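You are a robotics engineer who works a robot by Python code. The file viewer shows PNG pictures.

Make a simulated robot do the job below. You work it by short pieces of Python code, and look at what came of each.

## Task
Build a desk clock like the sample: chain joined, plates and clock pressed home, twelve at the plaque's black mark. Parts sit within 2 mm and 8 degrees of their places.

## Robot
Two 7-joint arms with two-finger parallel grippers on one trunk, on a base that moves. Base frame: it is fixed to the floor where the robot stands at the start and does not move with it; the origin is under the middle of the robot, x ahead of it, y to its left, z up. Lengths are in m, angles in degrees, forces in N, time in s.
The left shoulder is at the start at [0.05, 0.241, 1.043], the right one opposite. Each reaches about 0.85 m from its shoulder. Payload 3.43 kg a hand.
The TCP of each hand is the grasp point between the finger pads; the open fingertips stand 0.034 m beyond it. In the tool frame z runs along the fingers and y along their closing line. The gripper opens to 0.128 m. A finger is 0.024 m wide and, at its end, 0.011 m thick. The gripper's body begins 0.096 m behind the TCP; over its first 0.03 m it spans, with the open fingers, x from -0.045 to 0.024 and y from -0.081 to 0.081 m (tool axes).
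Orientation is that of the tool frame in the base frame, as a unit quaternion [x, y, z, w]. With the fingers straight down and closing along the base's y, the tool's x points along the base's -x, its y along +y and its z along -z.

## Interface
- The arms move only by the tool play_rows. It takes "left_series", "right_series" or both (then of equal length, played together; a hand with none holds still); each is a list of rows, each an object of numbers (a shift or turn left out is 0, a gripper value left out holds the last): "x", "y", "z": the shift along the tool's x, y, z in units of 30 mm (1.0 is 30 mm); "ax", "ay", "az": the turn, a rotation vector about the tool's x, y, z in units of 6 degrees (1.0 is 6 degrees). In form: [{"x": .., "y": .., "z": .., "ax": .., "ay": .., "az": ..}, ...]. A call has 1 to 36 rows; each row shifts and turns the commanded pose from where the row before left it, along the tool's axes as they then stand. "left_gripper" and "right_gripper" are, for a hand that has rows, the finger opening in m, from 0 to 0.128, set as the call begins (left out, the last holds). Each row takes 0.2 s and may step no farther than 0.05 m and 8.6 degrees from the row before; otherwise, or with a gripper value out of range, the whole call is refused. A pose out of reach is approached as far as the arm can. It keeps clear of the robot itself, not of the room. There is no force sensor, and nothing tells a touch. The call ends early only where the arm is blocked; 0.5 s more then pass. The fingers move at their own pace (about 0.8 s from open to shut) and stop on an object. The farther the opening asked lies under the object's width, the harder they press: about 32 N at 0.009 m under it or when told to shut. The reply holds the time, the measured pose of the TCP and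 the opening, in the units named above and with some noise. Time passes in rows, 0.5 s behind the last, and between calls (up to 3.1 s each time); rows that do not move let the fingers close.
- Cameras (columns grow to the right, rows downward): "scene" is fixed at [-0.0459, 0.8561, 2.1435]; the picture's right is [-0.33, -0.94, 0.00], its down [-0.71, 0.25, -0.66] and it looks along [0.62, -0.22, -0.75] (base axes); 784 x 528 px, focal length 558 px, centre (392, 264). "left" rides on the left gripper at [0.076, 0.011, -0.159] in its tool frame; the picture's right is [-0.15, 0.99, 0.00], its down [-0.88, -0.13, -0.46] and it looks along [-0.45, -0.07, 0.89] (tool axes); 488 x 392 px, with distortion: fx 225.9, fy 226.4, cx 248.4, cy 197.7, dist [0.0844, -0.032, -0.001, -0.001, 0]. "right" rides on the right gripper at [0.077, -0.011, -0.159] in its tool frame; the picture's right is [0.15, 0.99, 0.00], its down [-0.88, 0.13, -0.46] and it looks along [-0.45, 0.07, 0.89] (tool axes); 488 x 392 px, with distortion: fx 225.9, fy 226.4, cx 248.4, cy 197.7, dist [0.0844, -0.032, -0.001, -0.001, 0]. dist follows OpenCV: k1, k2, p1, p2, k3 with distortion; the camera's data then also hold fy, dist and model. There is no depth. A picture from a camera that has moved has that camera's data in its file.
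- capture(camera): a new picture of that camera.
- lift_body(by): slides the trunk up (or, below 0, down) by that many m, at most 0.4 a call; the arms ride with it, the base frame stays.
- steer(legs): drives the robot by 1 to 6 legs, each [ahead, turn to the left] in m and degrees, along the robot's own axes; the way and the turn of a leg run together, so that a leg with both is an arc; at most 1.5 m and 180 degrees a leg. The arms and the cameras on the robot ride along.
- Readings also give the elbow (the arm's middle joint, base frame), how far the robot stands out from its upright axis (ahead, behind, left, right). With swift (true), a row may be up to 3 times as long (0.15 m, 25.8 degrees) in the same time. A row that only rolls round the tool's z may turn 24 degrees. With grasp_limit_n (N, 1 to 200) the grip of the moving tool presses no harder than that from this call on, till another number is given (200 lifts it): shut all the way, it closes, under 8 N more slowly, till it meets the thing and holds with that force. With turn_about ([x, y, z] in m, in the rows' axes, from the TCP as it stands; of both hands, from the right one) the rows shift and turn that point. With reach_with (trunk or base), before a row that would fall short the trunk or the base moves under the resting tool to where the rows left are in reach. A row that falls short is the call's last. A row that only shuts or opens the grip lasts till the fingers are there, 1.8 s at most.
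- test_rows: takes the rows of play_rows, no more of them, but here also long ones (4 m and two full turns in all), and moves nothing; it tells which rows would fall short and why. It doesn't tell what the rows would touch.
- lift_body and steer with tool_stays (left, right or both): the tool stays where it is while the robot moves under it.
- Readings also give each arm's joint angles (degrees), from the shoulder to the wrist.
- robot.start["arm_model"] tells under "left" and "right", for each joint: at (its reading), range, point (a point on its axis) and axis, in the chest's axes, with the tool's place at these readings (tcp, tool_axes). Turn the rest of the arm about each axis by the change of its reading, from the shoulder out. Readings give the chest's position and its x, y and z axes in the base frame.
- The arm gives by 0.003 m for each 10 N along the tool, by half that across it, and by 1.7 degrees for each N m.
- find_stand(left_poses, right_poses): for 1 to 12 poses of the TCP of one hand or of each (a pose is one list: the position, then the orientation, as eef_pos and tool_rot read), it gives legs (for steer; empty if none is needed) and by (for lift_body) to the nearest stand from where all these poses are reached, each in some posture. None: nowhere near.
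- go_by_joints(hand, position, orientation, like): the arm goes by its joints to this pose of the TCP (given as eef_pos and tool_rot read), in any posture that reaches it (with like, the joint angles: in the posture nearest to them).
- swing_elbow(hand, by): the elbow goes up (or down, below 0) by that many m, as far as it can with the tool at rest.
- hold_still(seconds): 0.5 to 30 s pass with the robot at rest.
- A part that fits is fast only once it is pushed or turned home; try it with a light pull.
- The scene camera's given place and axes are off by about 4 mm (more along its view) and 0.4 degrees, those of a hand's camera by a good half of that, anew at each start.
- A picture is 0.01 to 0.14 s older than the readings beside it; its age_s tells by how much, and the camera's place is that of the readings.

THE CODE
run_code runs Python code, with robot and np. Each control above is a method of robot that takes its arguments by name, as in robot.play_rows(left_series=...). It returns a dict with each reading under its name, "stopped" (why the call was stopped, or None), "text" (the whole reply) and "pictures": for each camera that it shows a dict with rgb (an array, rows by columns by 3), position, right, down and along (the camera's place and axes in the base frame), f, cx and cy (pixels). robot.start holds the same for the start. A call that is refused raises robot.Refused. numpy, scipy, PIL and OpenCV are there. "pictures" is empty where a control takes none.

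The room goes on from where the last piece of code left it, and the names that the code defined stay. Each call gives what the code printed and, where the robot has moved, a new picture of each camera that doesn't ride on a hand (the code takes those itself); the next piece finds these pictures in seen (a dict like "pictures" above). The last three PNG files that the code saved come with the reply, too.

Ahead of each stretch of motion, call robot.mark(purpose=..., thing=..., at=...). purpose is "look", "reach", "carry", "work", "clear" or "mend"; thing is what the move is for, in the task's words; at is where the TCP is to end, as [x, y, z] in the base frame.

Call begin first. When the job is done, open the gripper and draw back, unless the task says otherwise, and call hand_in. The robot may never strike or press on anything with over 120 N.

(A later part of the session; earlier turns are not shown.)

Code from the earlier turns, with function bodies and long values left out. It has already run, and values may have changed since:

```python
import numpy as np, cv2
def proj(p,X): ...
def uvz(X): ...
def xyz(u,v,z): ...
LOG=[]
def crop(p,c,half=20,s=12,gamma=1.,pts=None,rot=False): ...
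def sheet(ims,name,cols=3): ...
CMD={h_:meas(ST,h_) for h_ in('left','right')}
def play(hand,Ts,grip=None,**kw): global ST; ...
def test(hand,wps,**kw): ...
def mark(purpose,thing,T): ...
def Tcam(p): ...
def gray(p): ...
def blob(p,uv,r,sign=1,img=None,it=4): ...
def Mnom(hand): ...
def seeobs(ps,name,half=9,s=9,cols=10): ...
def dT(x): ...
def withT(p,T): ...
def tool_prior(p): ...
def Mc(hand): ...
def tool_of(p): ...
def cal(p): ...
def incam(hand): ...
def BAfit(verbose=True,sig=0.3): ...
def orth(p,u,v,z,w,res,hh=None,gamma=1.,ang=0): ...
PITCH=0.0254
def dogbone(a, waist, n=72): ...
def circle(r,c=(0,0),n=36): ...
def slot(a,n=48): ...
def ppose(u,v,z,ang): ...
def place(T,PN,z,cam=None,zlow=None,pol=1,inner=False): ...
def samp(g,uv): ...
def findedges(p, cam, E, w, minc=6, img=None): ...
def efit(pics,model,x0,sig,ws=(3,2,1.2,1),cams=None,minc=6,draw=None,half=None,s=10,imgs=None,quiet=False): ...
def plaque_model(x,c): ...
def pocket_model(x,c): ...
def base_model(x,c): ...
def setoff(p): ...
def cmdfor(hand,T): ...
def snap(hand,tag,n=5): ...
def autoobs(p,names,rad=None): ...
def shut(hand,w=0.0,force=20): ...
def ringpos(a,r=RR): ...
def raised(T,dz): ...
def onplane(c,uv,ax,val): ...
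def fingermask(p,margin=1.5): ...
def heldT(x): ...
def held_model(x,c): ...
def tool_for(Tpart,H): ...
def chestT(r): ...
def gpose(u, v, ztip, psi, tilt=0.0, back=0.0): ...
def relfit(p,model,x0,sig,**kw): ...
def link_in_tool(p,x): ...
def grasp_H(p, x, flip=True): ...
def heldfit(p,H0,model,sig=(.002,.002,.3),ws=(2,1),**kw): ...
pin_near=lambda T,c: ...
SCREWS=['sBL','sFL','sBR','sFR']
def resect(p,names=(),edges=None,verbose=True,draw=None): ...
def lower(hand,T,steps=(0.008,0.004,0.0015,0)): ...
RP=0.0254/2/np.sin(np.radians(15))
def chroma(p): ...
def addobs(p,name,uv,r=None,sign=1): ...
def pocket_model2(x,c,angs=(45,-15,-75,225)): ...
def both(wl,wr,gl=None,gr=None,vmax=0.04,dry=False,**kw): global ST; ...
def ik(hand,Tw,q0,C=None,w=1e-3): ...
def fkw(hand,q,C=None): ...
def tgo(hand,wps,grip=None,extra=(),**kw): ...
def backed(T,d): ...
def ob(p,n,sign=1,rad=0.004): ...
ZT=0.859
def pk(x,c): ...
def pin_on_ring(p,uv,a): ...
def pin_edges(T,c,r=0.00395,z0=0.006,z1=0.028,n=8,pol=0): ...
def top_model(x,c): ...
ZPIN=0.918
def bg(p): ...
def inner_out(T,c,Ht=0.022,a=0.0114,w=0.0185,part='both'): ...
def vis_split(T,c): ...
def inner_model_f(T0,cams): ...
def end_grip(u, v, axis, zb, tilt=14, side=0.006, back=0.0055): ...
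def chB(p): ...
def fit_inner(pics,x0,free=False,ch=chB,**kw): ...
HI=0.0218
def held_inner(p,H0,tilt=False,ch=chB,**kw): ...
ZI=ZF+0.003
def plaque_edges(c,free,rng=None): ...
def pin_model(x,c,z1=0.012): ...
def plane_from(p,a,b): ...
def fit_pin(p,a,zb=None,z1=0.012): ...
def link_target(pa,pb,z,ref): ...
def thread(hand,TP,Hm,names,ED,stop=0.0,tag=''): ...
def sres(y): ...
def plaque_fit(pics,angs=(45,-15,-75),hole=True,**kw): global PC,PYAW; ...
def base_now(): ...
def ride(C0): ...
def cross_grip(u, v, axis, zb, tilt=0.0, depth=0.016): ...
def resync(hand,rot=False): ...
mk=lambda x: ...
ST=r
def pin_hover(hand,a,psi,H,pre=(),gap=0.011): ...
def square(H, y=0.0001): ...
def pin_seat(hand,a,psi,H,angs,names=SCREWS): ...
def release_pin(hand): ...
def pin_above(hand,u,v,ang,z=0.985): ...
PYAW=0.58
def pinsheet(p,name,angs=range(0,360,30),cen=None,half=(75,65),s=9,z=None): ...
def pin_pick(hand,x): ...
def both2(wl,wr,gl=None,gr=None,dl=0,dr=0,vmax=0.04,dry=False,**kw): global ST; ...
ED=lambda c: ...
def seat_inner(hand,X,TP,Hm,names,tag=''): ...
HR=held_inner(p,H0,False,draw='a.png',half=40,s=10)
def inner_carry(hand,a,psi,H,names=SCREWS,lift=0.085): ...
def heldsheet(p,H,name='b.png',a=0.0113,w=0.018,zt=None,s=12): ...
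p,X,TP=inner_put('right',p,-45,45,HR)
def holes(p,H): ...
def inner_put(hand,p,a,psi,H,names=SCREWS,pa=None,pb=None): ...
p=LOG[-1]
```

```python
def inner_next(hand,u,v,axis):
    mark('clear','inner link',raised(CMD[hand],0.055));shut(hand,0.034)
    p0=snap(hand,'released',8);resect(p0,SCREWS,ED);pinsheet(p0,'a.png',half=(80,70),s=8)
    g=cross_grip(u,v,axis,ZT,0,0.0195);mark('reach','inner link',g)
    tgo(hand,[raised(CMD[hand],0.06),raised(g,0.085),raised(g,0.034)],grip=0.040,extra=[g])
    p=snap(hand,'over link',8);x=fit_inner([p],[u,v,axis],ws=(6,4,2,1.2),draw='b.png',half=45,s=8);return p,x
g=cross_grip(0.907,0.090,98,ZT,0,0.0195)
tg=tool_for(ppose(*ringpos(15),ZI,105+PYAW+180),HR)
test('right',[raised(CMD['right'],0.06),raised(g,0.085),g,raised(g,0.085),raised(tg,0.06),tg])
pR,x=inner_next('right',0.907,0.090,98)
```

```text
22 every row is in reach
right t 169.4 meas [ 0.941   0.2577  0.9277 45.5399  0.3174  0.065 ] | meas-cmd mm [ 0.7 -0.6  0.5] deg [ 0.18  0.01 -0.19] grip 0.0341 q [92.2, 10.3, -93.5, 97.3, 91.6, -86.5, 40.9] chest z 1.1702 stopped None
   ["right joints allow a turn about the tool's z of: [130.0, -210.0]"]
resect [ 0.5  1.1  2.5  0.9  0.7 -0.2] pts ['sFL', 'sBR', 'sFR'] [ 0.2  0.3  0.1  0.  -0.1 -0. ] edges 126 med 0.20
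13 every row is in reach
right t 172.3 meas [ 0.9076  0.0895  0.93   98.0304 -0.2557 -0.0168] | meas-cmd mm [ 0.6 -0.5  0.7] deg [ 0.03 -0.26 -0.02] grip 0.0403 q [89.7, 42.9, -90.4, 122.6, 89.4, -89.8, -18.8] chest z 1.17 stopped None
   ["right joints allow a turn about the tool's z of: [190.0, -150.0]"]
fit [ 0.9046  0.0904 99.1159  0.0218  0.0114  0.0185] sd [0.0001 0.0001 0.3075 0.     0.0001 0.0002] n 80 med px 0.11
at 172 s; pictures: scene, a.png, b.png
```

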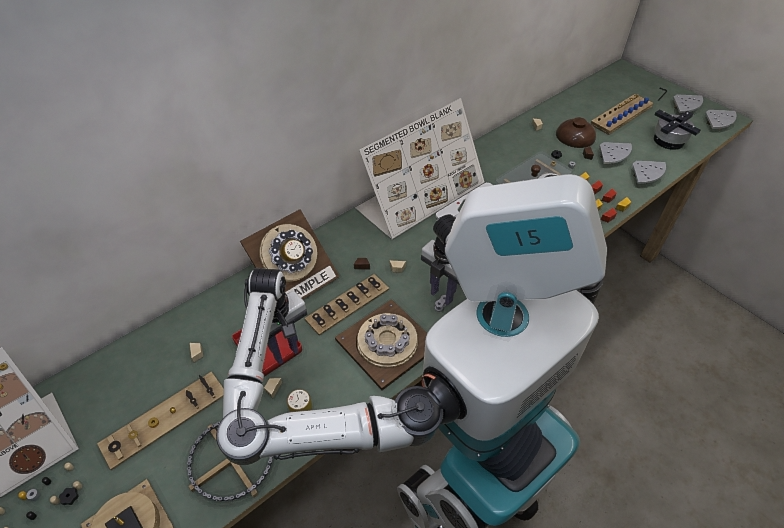

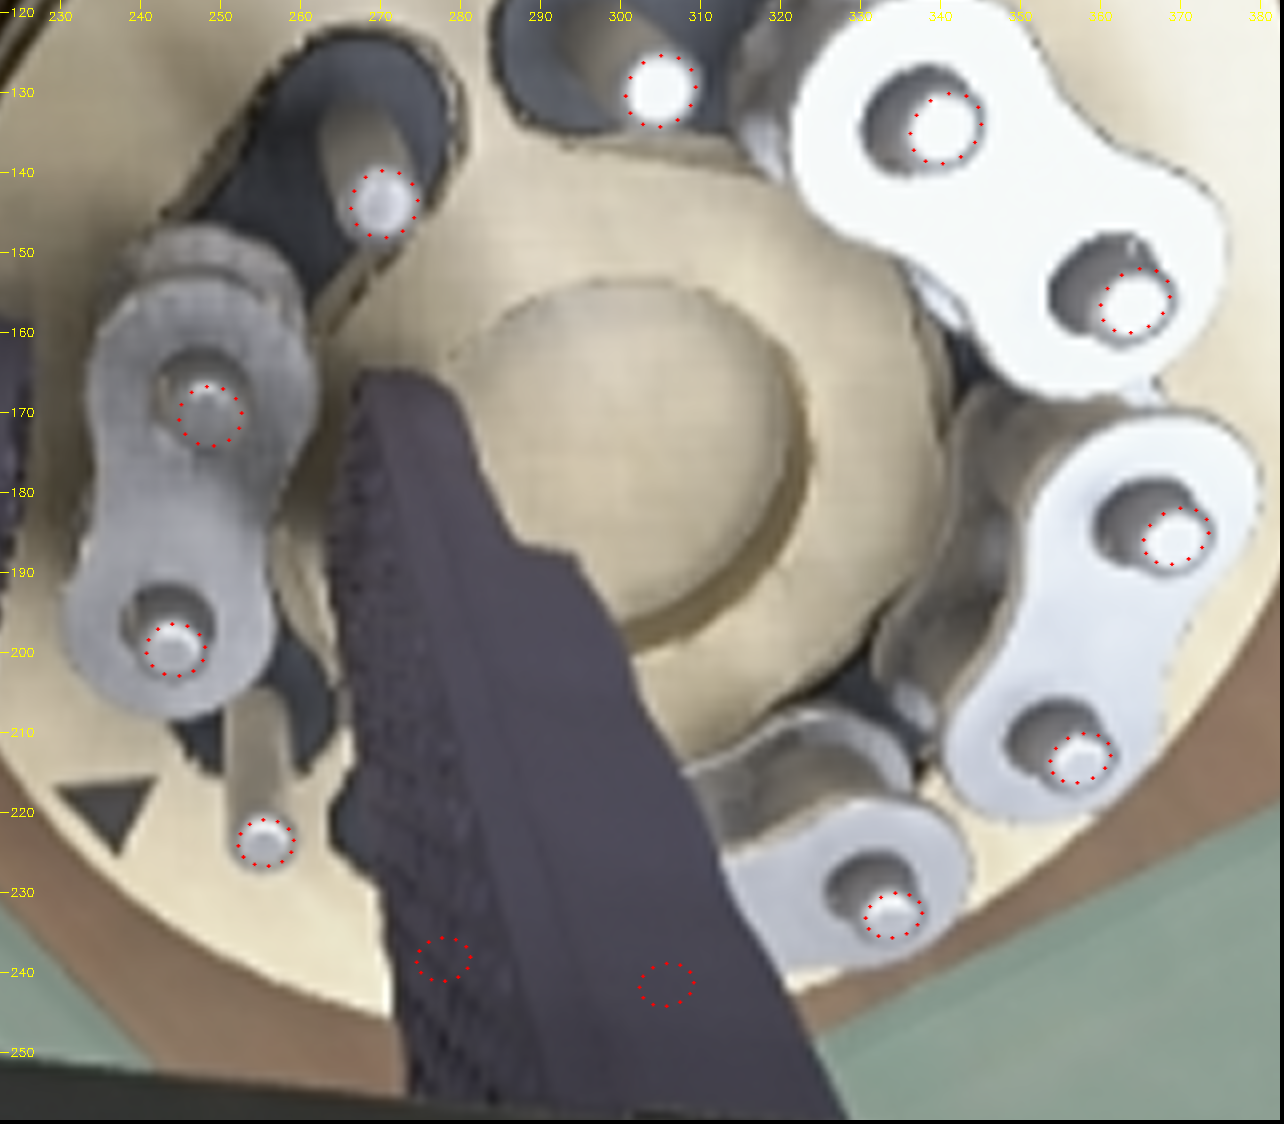

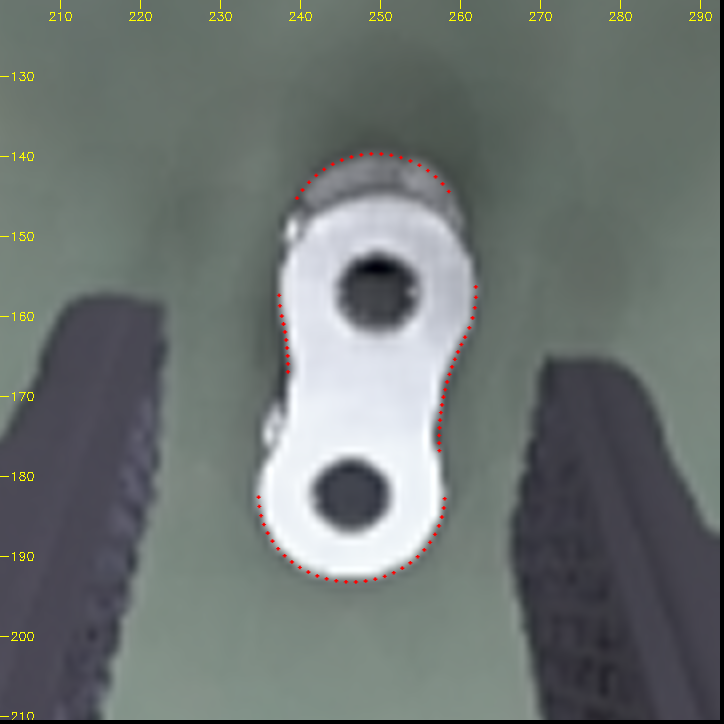

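```python
def inner_pick(hand,p,x):
    setoff(p);g=cmdfor(hand,cross_grip(x[0],x[1],x[2],ZT,0,0.0195));mark('reach','inner link',g)
    play(hand,[raised(g,d) for d in (0.026,0.014,0.005,0)])
    p2=snap(hand,'around link',8);x=fit_inner([p2],x[:3],ws=(3,2,1.2))
    Hh=np.linalg.inv(tool_of(p2))@ppose(x[0],x[1],ZT,x[2]+180);print(np.round(Hh[:3,3],4))
    assert abs(Hh[0,3])<0.0025 and abs(Hh[1,3])<0.004
    shut(hand,0,18);p=snap(hand,'gripped',8);Hh[1,3]=0
    H=held_inner(p,Hh,False);print(np.round(H,4),holes(p,H));heldsheet(p,H,'c.png');return H
HR=inner_pick('right',pR,x)
assert 0.021<ST['right_grip_width']<0.0245
p=inner_carry('right',15,105,HR);heldsheet(p,HR)
```

```text
off [ 0.34 -0.63  0.1 ] [-0.16  0.    0.01]
right t 173.5 meas [ 0.9048  0.0916  0.8951 98.9543 -0.2558 -0.0148] | meas-cmd mm [ 0.5  0.5 -0.1] deg [-0.15 -0.41  0.02] grip 0.0403 q [86.7, 42.6, -94.0, 122.7, 84.5, -86.2, -19.1] chest z 1.1694 stopped None
   ["right joints allow a turn about the tool's z of: [190.0, -150.0]"]
fit [ 0.9051  0.0909 98.9718  0.0218  0.0112  0.018 ] sd [0.     0.0001 0.2255 0.     0.     0.0001] n 80 med px 0.13
[ 0.0001 -0.0004  0.0363]
right t 175.0 meas [ 0.9048  0.0917  0.8951 98.9543 -0.2558 -0.0148] | meas-cmd mm [ 0.6  0.6 -0.1] deg [-0.15 -0.41  0.02] grip 0.0231 q [86.7, 42.6, -94.0, 122.7, 84.5, -86.2, -19.1] chest z 1.1694 stopped None
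   ["right joints allow a turn about the tool's z of: [190.0, -150.0]"]
fit [ 0.0001 -0.0002  0.3794  0.    ] sd [0.0001 0.0001 0.3271 0.001 ] n 48 med px 0.14
[[ 1.     -0.0055  0.0026  0.0002]
 [-0.0055 -1.      0.0009  0.0002]
 [ 0.0026 -0.0009 -1.      0.0363]
 [ 0.      0.      0.      1.    ]] [[243.545  196.2888]
 [248.1808 167.0193]]
13 every row is in reach
right t 177.8 meas [  0.9502   0.3043   0.9601 105.1094  -0.2572   0.2551] | meas-cmd mm [-1.   0.2  0.8] deg [-0.15 -0.11  0.2 ] grip 0.0231 q [94.2, 1.2, -89.8, 86.0, 94.2, -90.9, -20.8] chest z 1.169 stopped None
   ["right joints allow a turn about the tool's z of: [190.0, -150.0]"]
fail 87 sFL [313.7027 243.7192] None
resect [ 0.5 -1.1  0.9  0.6  0.4 -0.1] pts ['sBL', 'sBR', 'sFR'] [ 0.1  0.1  0.2  0.1  0.3 -0.2] edges 121 med 0.18
[[243.5529 196.3088]
 [248.7226 167.3495]]
at 178 s; pictures: scene, c.png, a.png, b.png
```

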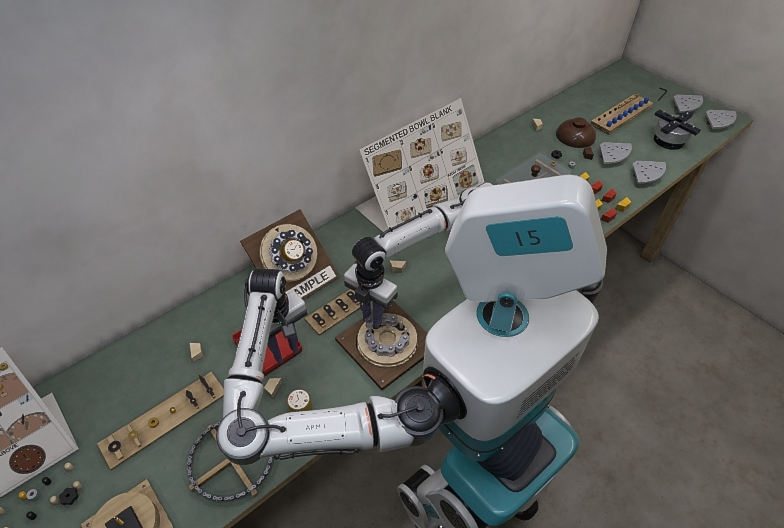

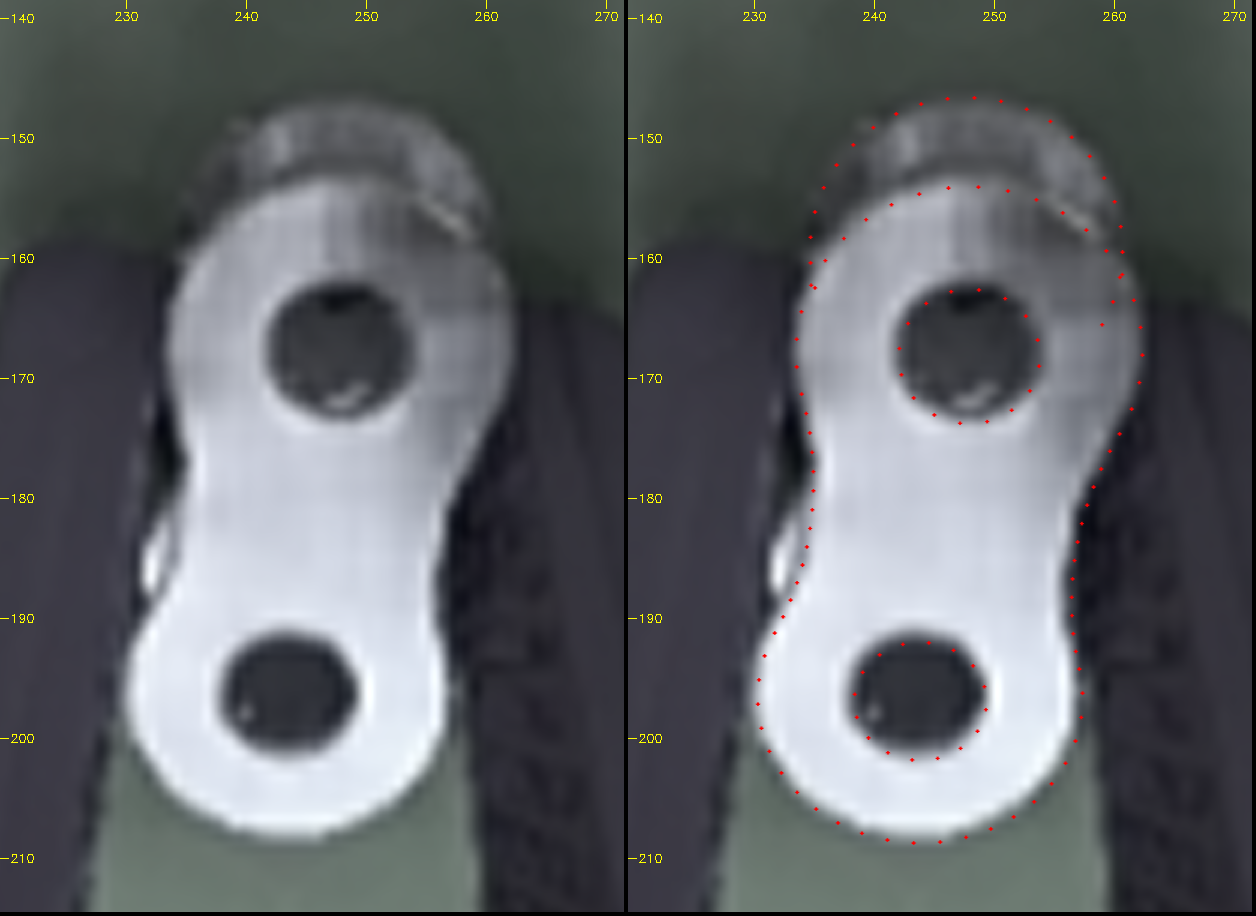

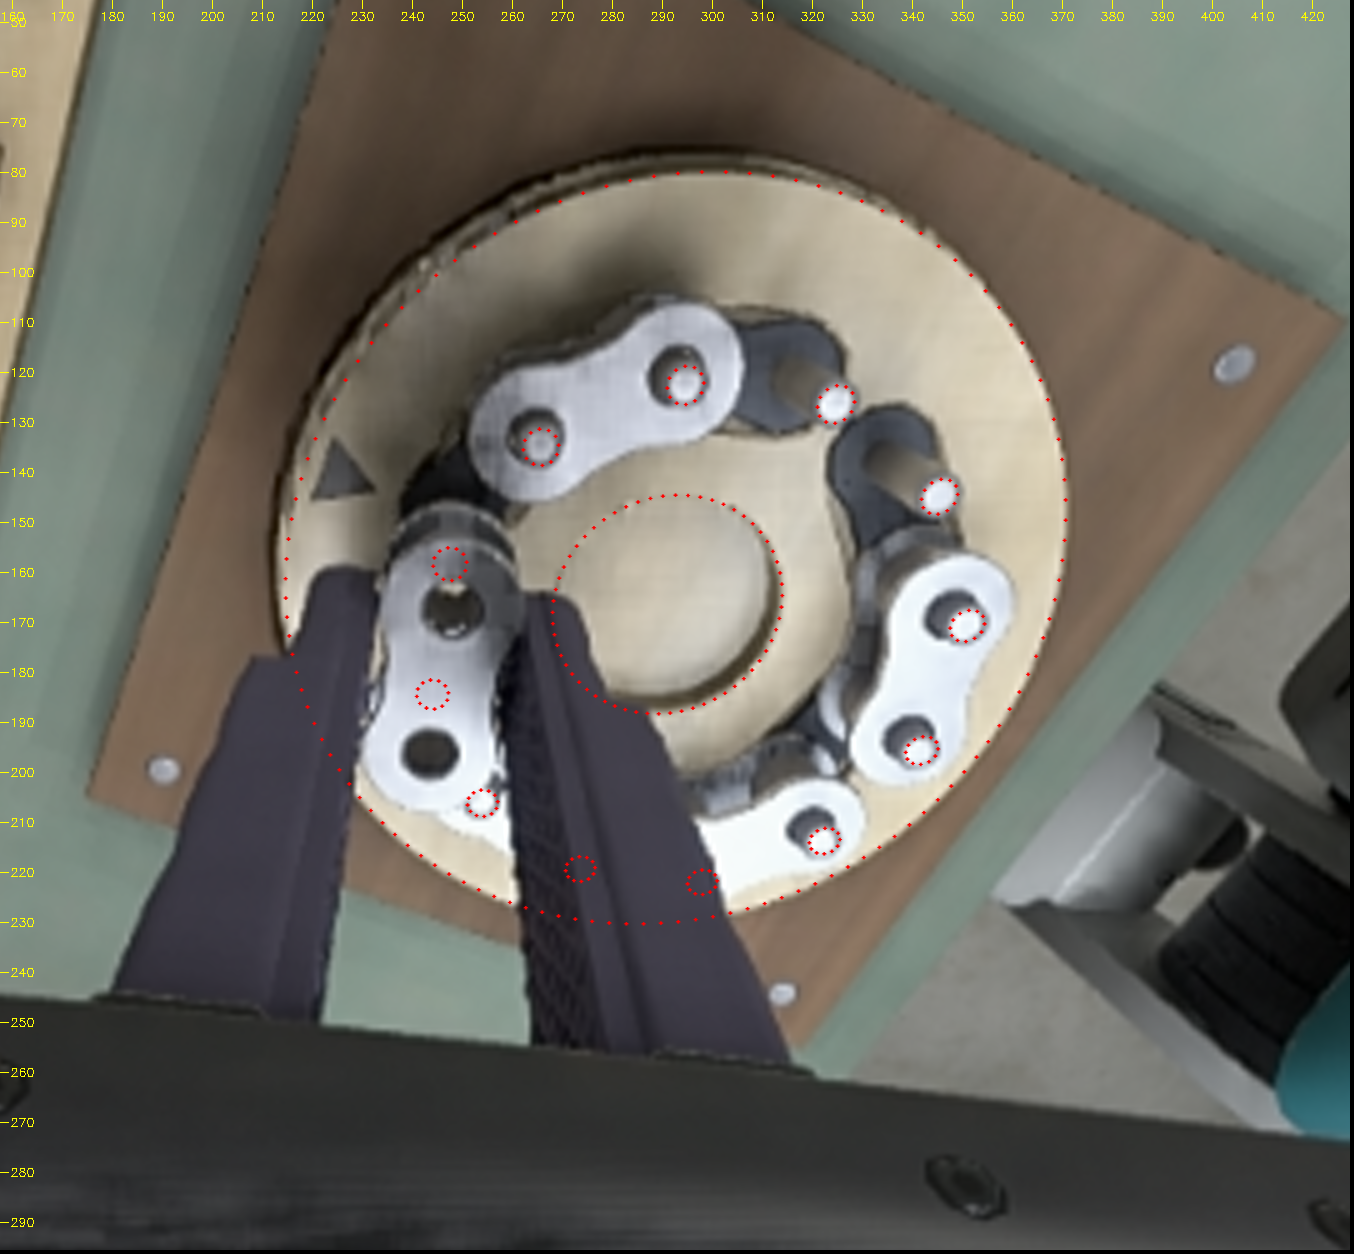

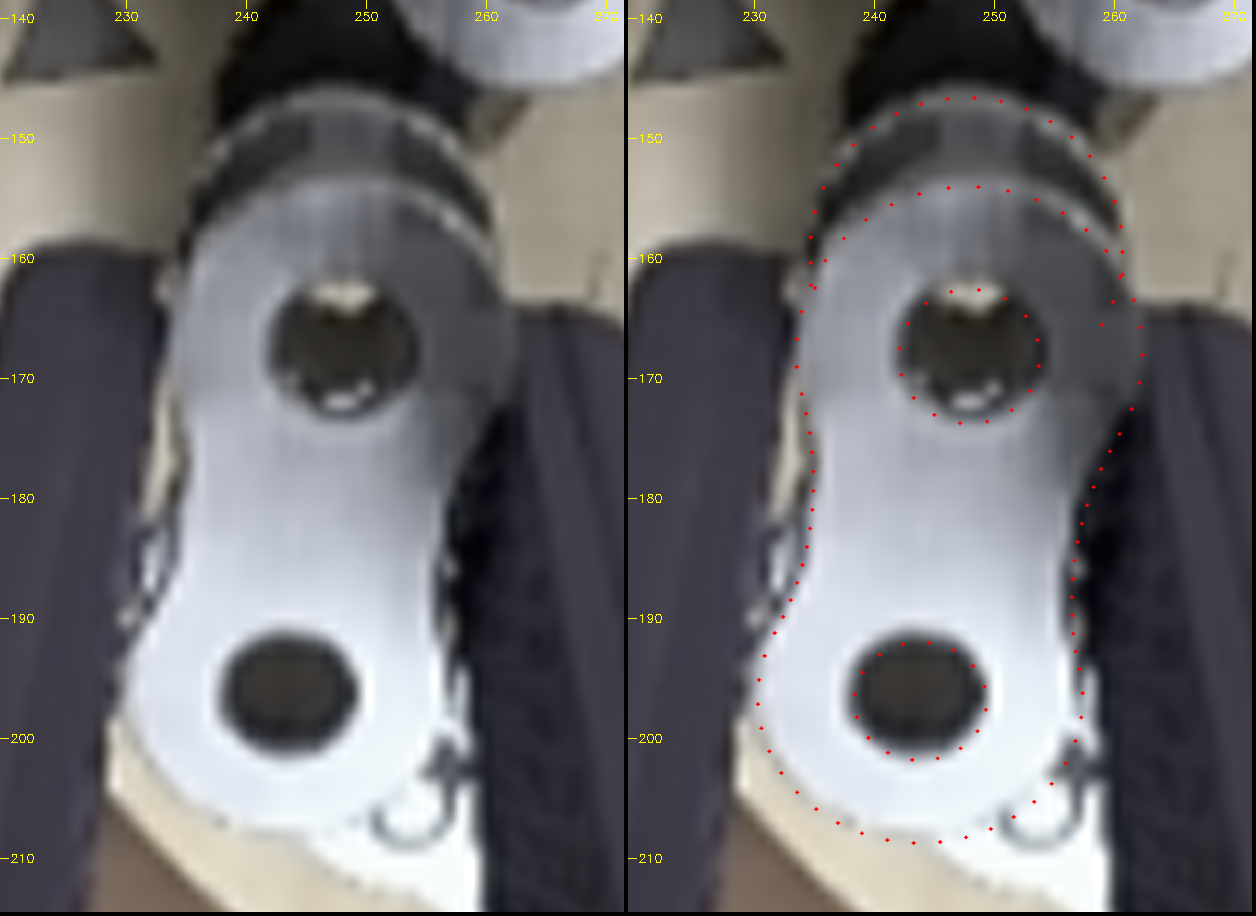

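```python
p,X,TP=inner_put('right',p,15,105,HR)
```

```text
off [ 0.1  -0.37  0.3 ] [-0.17 -0.01 -0.24]
right t 179.1 meas [  0.9507   0.3036   0.948  105.5705  -0.2564   0.2564] | meas-cmd mm [-0.4 -1.   0. ] deg [ 0.07 -0.27  0.24] grip 0.0231 q [93.0, 1.2, -90.6, 86.1, 93.2, -90.0, -21.1] chest z 1.169 stopped None
   ["right joints allow a turn about the tool's z of: [190.0, -150.0]"]
fail 88 sFL [315.692  249.9327] None
resect [ 0.1 -0.3  1.5  0.7  0.7 -0.2] pts ['sBL', 'sBR', 'sFR'] [ 0.   0.2  0.2  0.   0.4 -0.2] edges 123 med 0.17
part at [0.9509 0.3037 0.9112] target [0.9511 0.3038 0.8906] [[243.5251 196.3177]
 [249.4621 164.4695]]
right t 180.4 meas [  0.9509   0.3041   0.9271 105.5705  -0.2564   0.2564] | meas-cmd mm [-0.3 -0.6 -0. ] deg [ 0.07 -0.27  0.24] grip 0.0231 q [91.0, 1.2, -92.0, 86.2, 91.2, -88.4, -21.1] chest z 1.169 stopped None
   ["right joints allow a turn about the tool's z of: [190.0, -150.0]"]
resect [-0.8 -0.2  0.9  1.5  0.4  0.1] pts ['sBL', 'sBR', 'sFR'] [ 0.1  0.2  0.4  0.   0.4 -0.1] edges 125 med 0.20
part at [0.951  0.3038 0.8908] target [0.9511 0.3038 0.8906] [[243.3518 195.2563]
 [     nan      nan]]
at 180 s; pictures: scene, b.png, a.png
```

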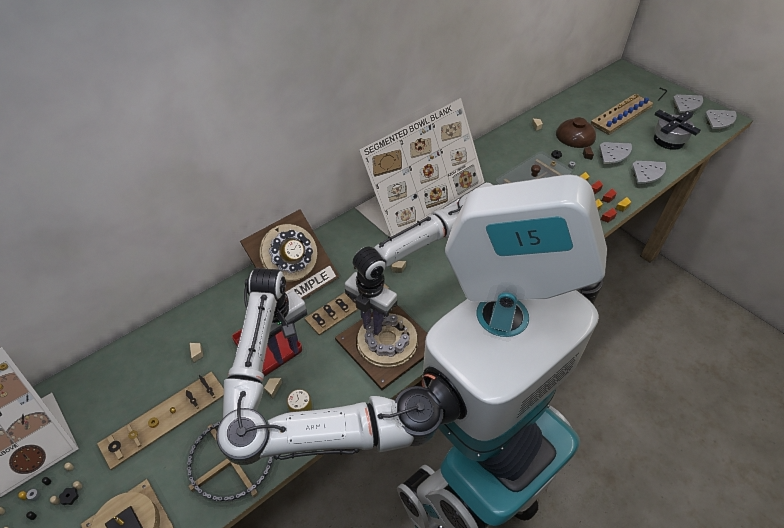

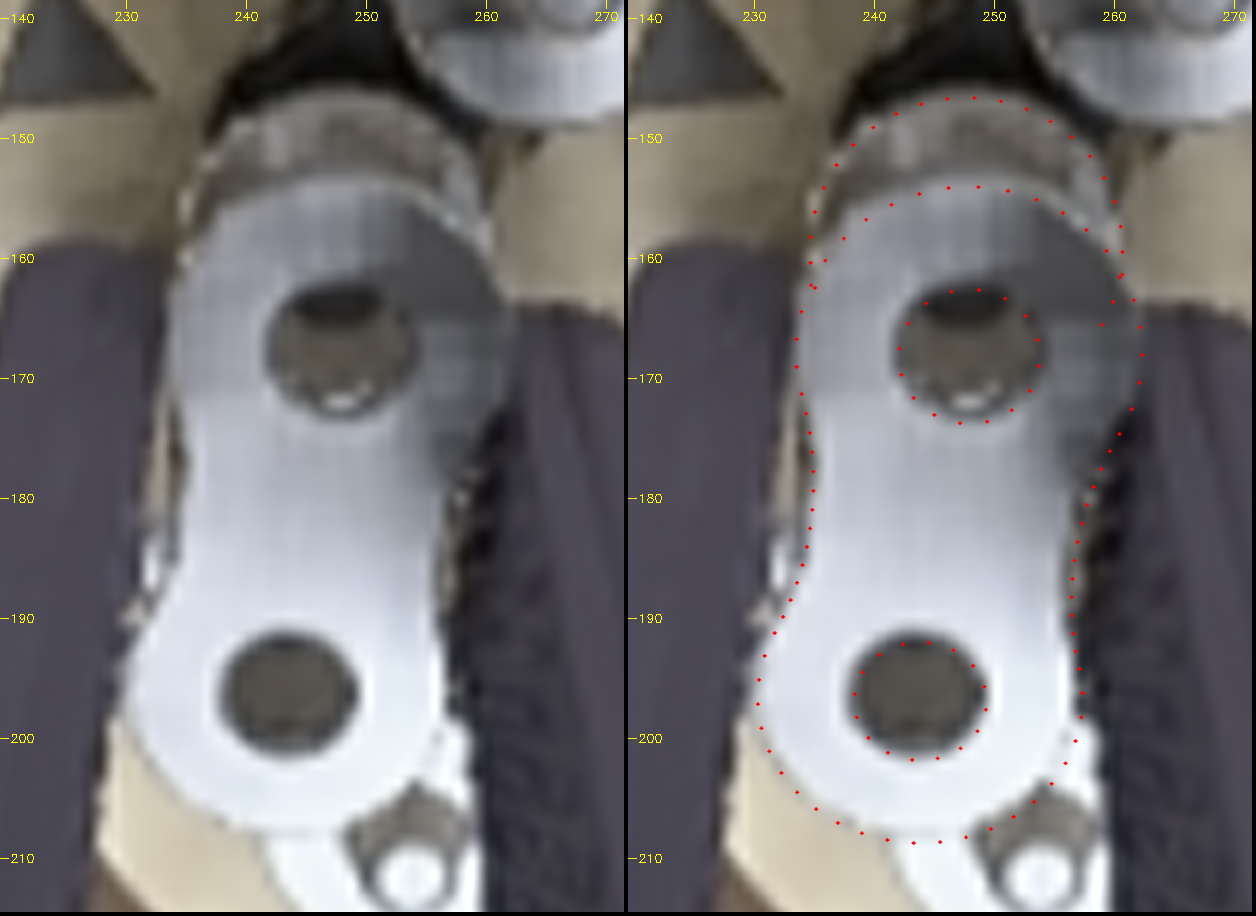

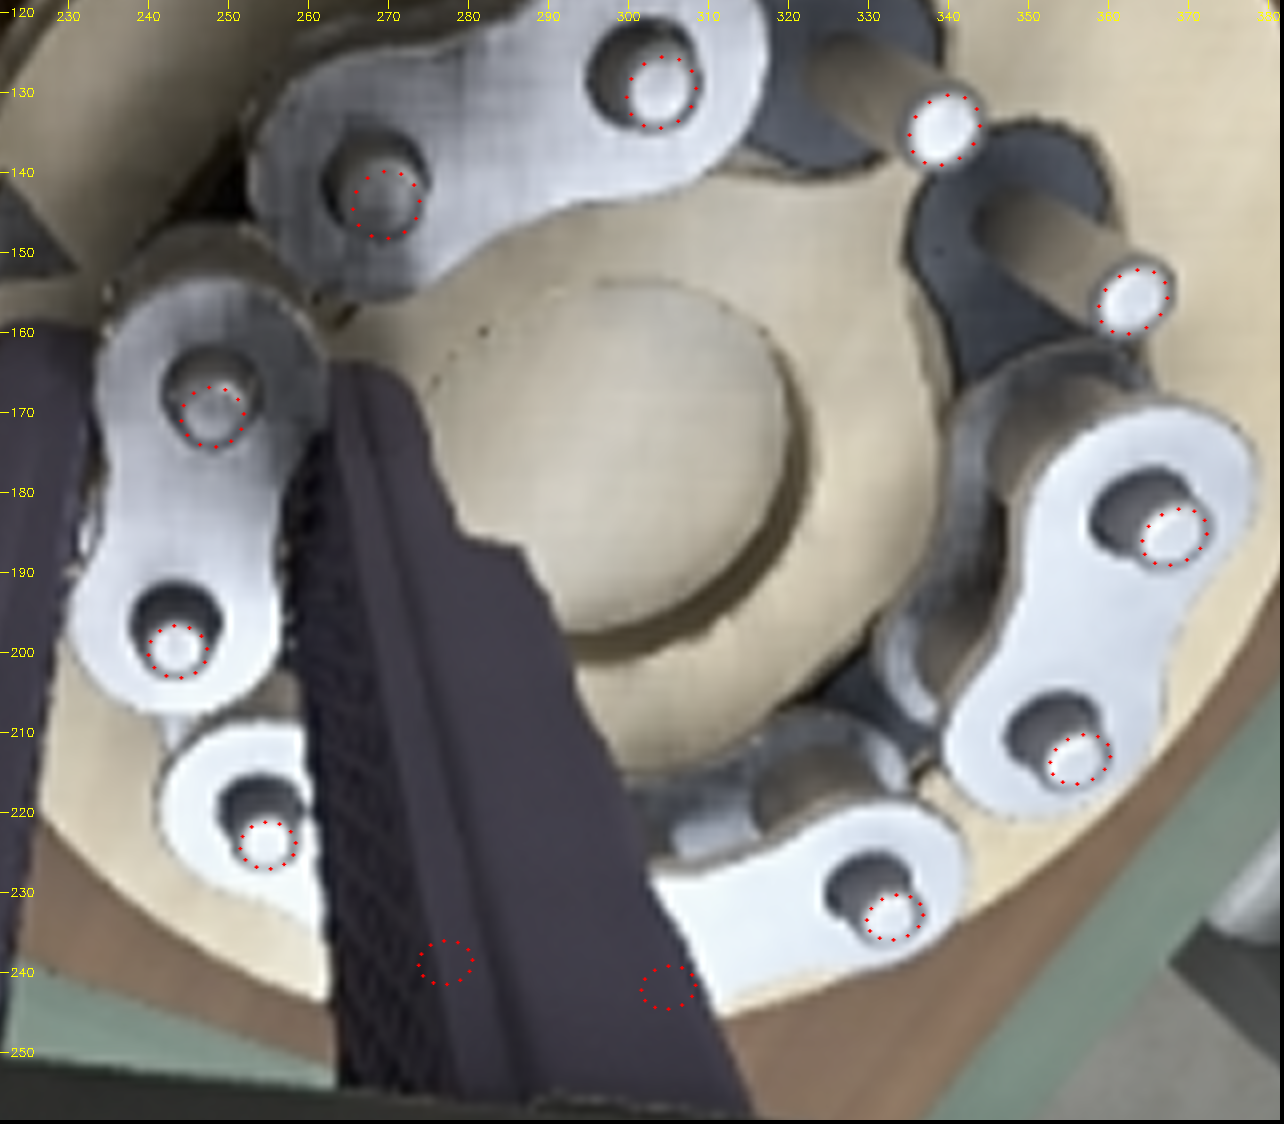

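```python
g=cross_grip(0.828,-0.051,67.5,ZT,0,0.0195)
tg=tool_for(ppose(*ringpos(-105),ZI,-15+PYAW+180),HR)
test('right',[raised(CMD['right'],0.06),raised(g,0.085),g])
test('right',[raised(CMD['right'],0.06),raised(g,0.085),g,raised(g,0.085),raised(tg,0.06),tg])
c=cal(pR);print(proj(c,xyz(0.828,-0.051,0.88)))
sheet([crop(pR,(244,196),(243,195),3,.8)],'a.png',1)
```

```text
15 every row is in reach
30 every row is in reach
[[411.516   10.3525]]
at 180 s; pictures: scene, a.png
```

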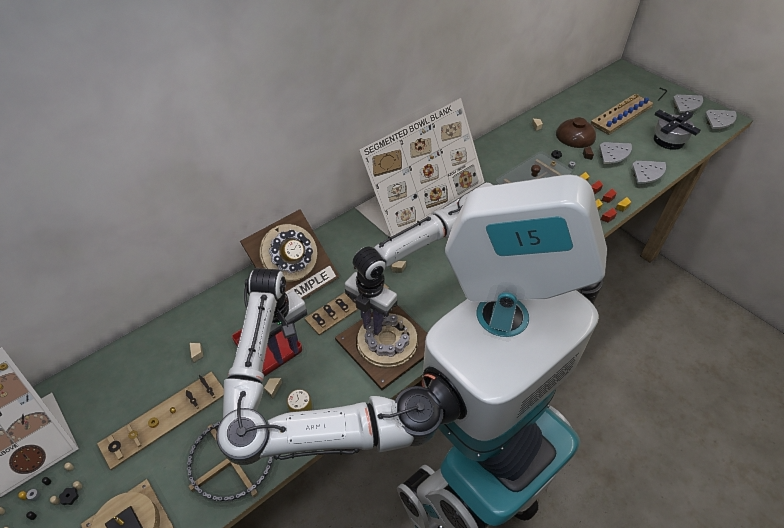

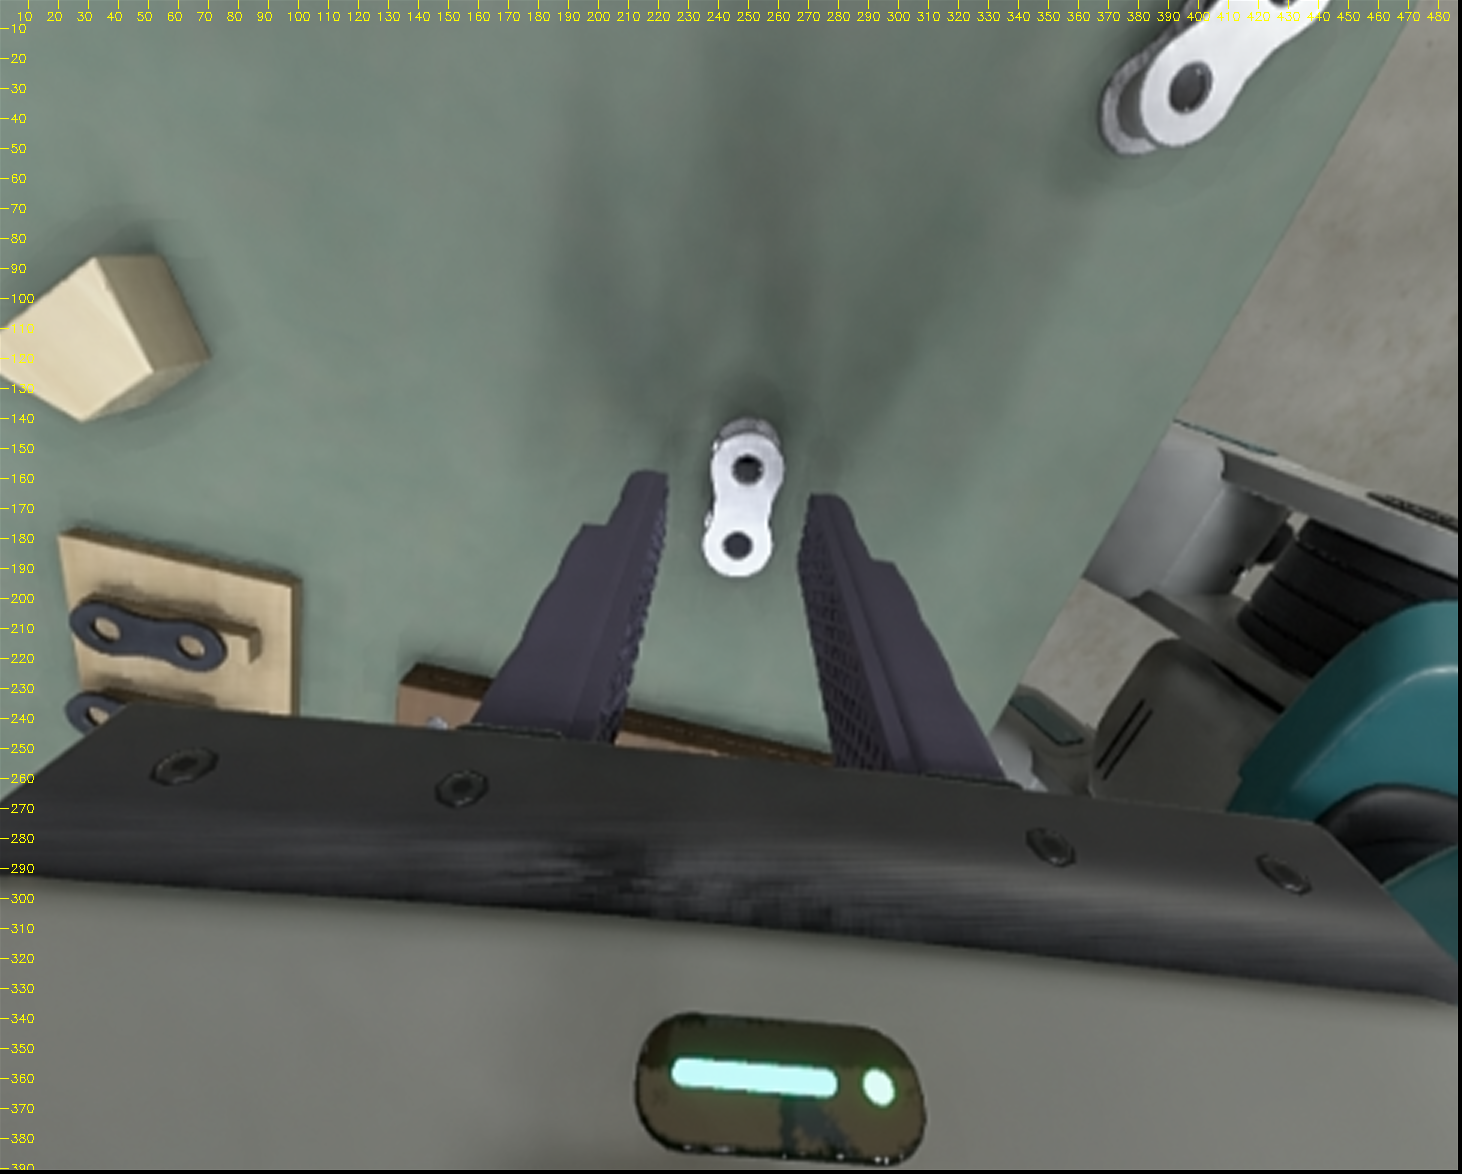

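```python
pR,x=inner_next('right',0.828,-0.051,67.5)
```

```text
right t 181.4 meas [  0.9509   0.304    0.9271 105.5705  -0.2564   0.2564] | meas-cmd mm [-0.4 -0.7 -0. ] deg [ 0.07 -0.27  0.24] grip 0.0342 q [91.0, 1.2, -92.0, 86.2, 91.2, -88.4, -21.1] chest z 1.169 stopped None
   ["right joints allow a turn about the tool's z of: [190.0, -150.0]"]
resect [-0.8 -0.2  1.2  0.9  0.5  0.3] pts ['sBR', 'sFR'] [ 0.4  0.   0.4 -0.1] edges 120 med 0.17
15 every row is in reach
right t 184.7 meas [ 0.8289 -0.0504  0.9313 67.7275 -0.4862 -0.0041] | meas-cmd mm [0.9 0.6 2. ] deg [ 0.23 -0.49 -0.  ] grip 0.0399 q [88.8, 79.2, -89.7, 141.0, 89.2, -90.0, -6.4] chest z 1.1696 stopped None
   ["right joints allow a turn about the tool's z of: [170.0, -160.0]"]
fit [ 0.8268 -0.0497 67.2523  0.0218  0.0114  0.0184] sd [0.0001 0.0001 0.2751 0.     0.0001 0.0001] n 81 med px 0.12
at 185 s; pictures: scene, a.png, b.png
```

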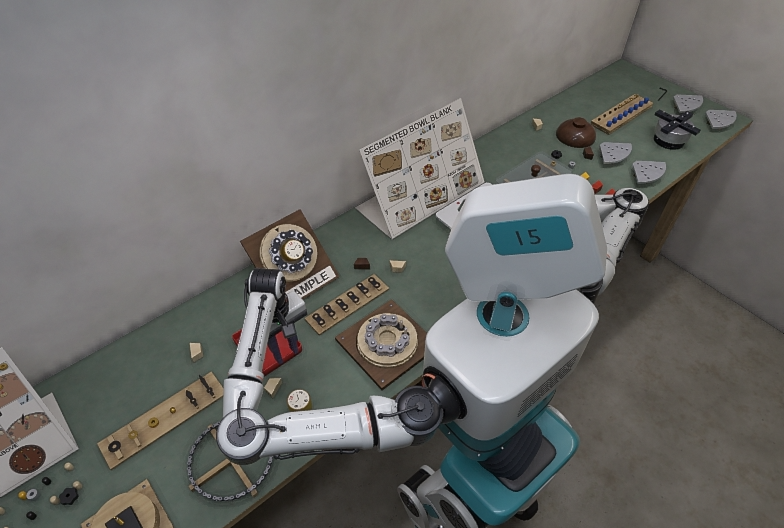

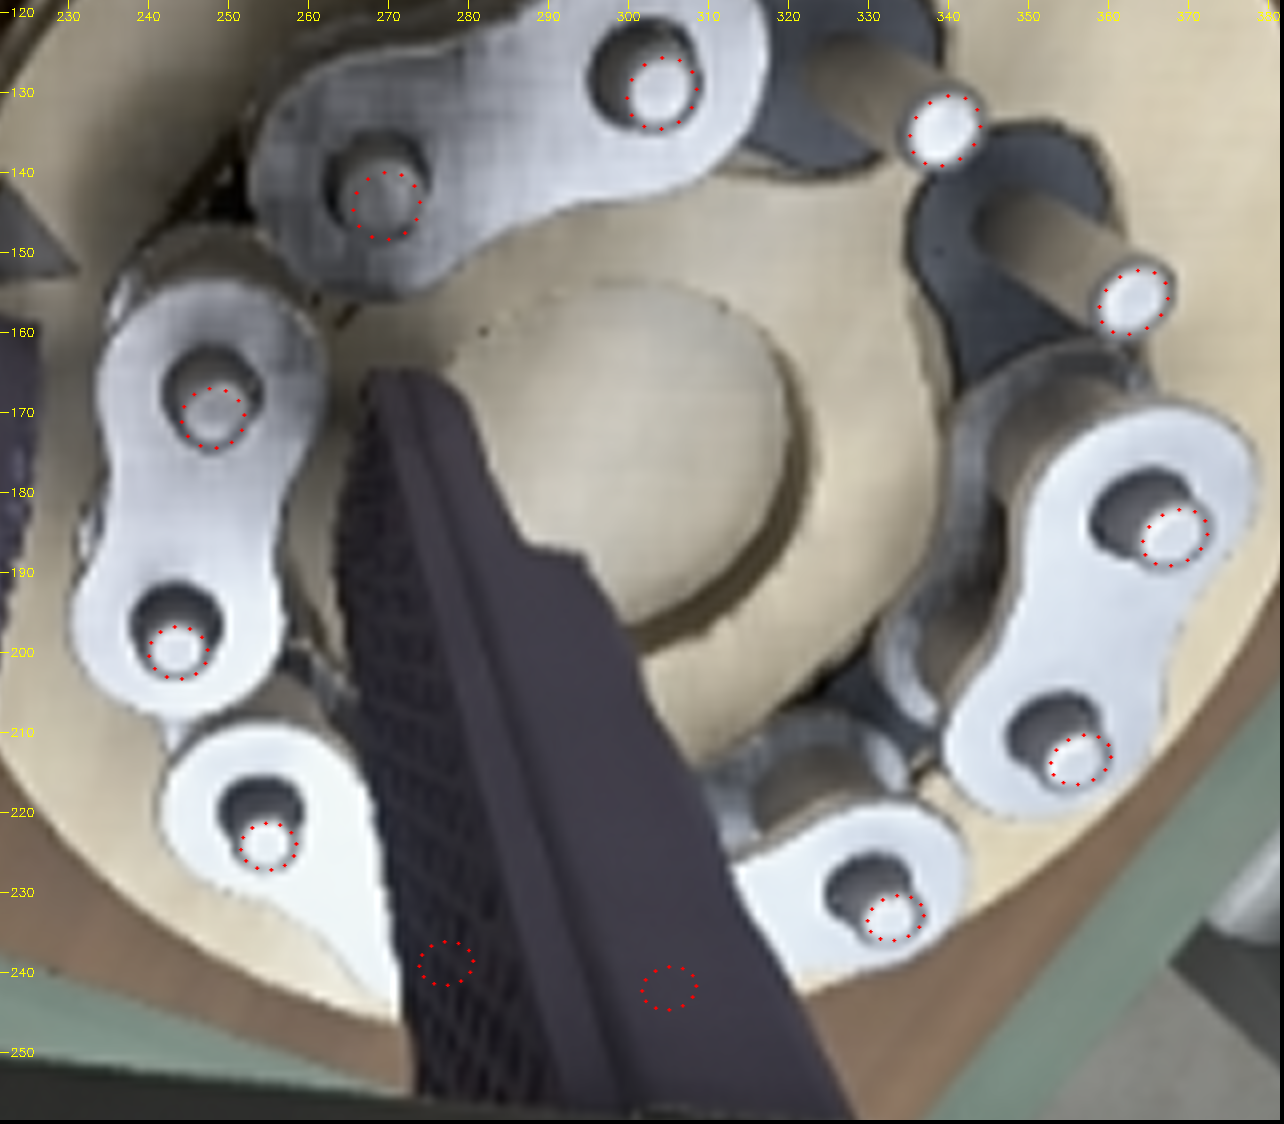

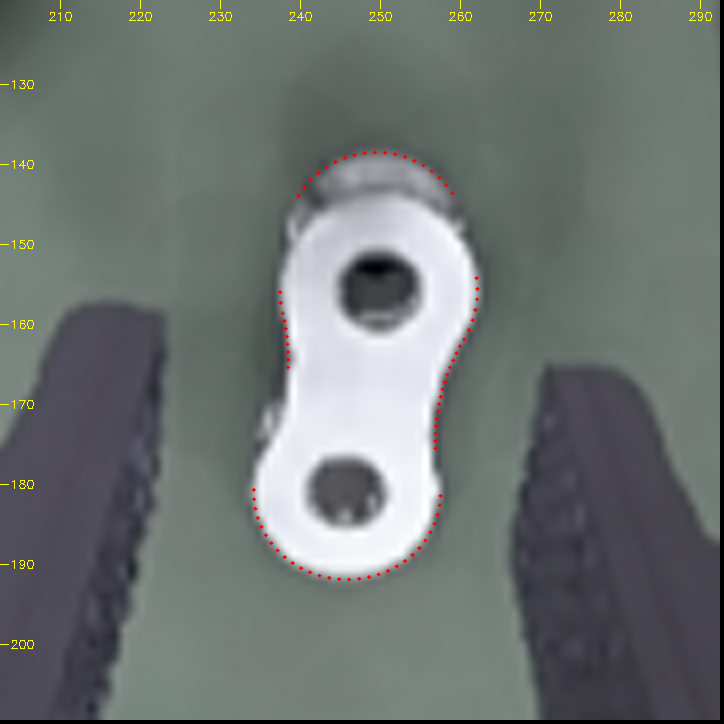

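```python
HR=inner_pick('right',pR,x)
assert 0.021<ST['right_grip_width']<0.0245
p=inner_carry('right',-105,-15,HR);heldsheet(p,HR)
```

```text
off [ 0.67 -0.02  1.69] [-0.37  0.14  0.25]
right t 186.0 meas [ 0.8272 -0.0517  0.8944 67.4035  0.0819 -0.0801] | meas-cmd mm [ 1.1 -2.   0.8] deg [ 0.41 -0.31 -0.1 ] grip 0.0399 q [83.4, 79.3, -93.1, 140.9, 81.7, -84.9, -5.7] chest z 1.1696 stopped None
   ["right joints allow a turn about the tool's z of: [170.0, -160.0]"]
fit [ 0.8269 -0.0518 66.8037  0.0218  0.0112  0.018 ] sd [0.     0.0001 0.1968 0.     0.     0.0001] n 80 med px 0.08
[0.     0.0005 0.0354]
right t 187.3 meas [ 0.8271 -0.0519  0.8943 67.0794  0.0822 -0.0799] | meas-cmd mm [ 1.  -2.2  0.7] deg [ 0.08 -0.31 -0.1 ] grip 0.0227 q [83.3, 79.3, -93.0, 140.9, 81.6, -84.9, -5.6] chest z 1.1696 stopped None
   ["right joints allow a turn about the tool's z of: [170.0, -160.0]"]
fit [-0.0002 -0.0002 -0.4752  0.    ] sd [0.0001 0.0001 0.4311 0.001 ] n 46 med px 0.22
[[ 0.9999  0.0165 -0.0003 -0.0001]
 [ 0.0165 -0.9999 -0.0018  0.0002]
 [-0.0004  0.0018 -1.      0.0354]
 [ 0.      0.      0.      1.    ]] [[243.3556 197.2176]
 [247.7767 168.5099]]
17 every row is in reach
right t 190.9 meas [  0.8923   0.2452   0.9593 -13.1525   0.3268  -0.2531] | meas-cmd mm [-1.1  0.1  0.9] deg [ 0.32  0.31 -0.15] grip 0.0227 q [99.4, 12.6, -93.7, 108.1, 98.0, -86.0, 107.6] chest z 1.1663 stopped None
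   ["right joints allow a turn about the tool's z of: [100.0, -280.0]"]
resect [0.1 1.2 1.1 0.7 0.1 0. ] pts ['sBL', 'sFL', 'sFR'] [-0.   0.4  0.1  0.3 -0.1  0.5] edges 124 med 0.19
[[243.4808 197.2053]
 [247.5347 168.5241]]
at 191 s; pictures: scene, c.png, a.png, b.png
```

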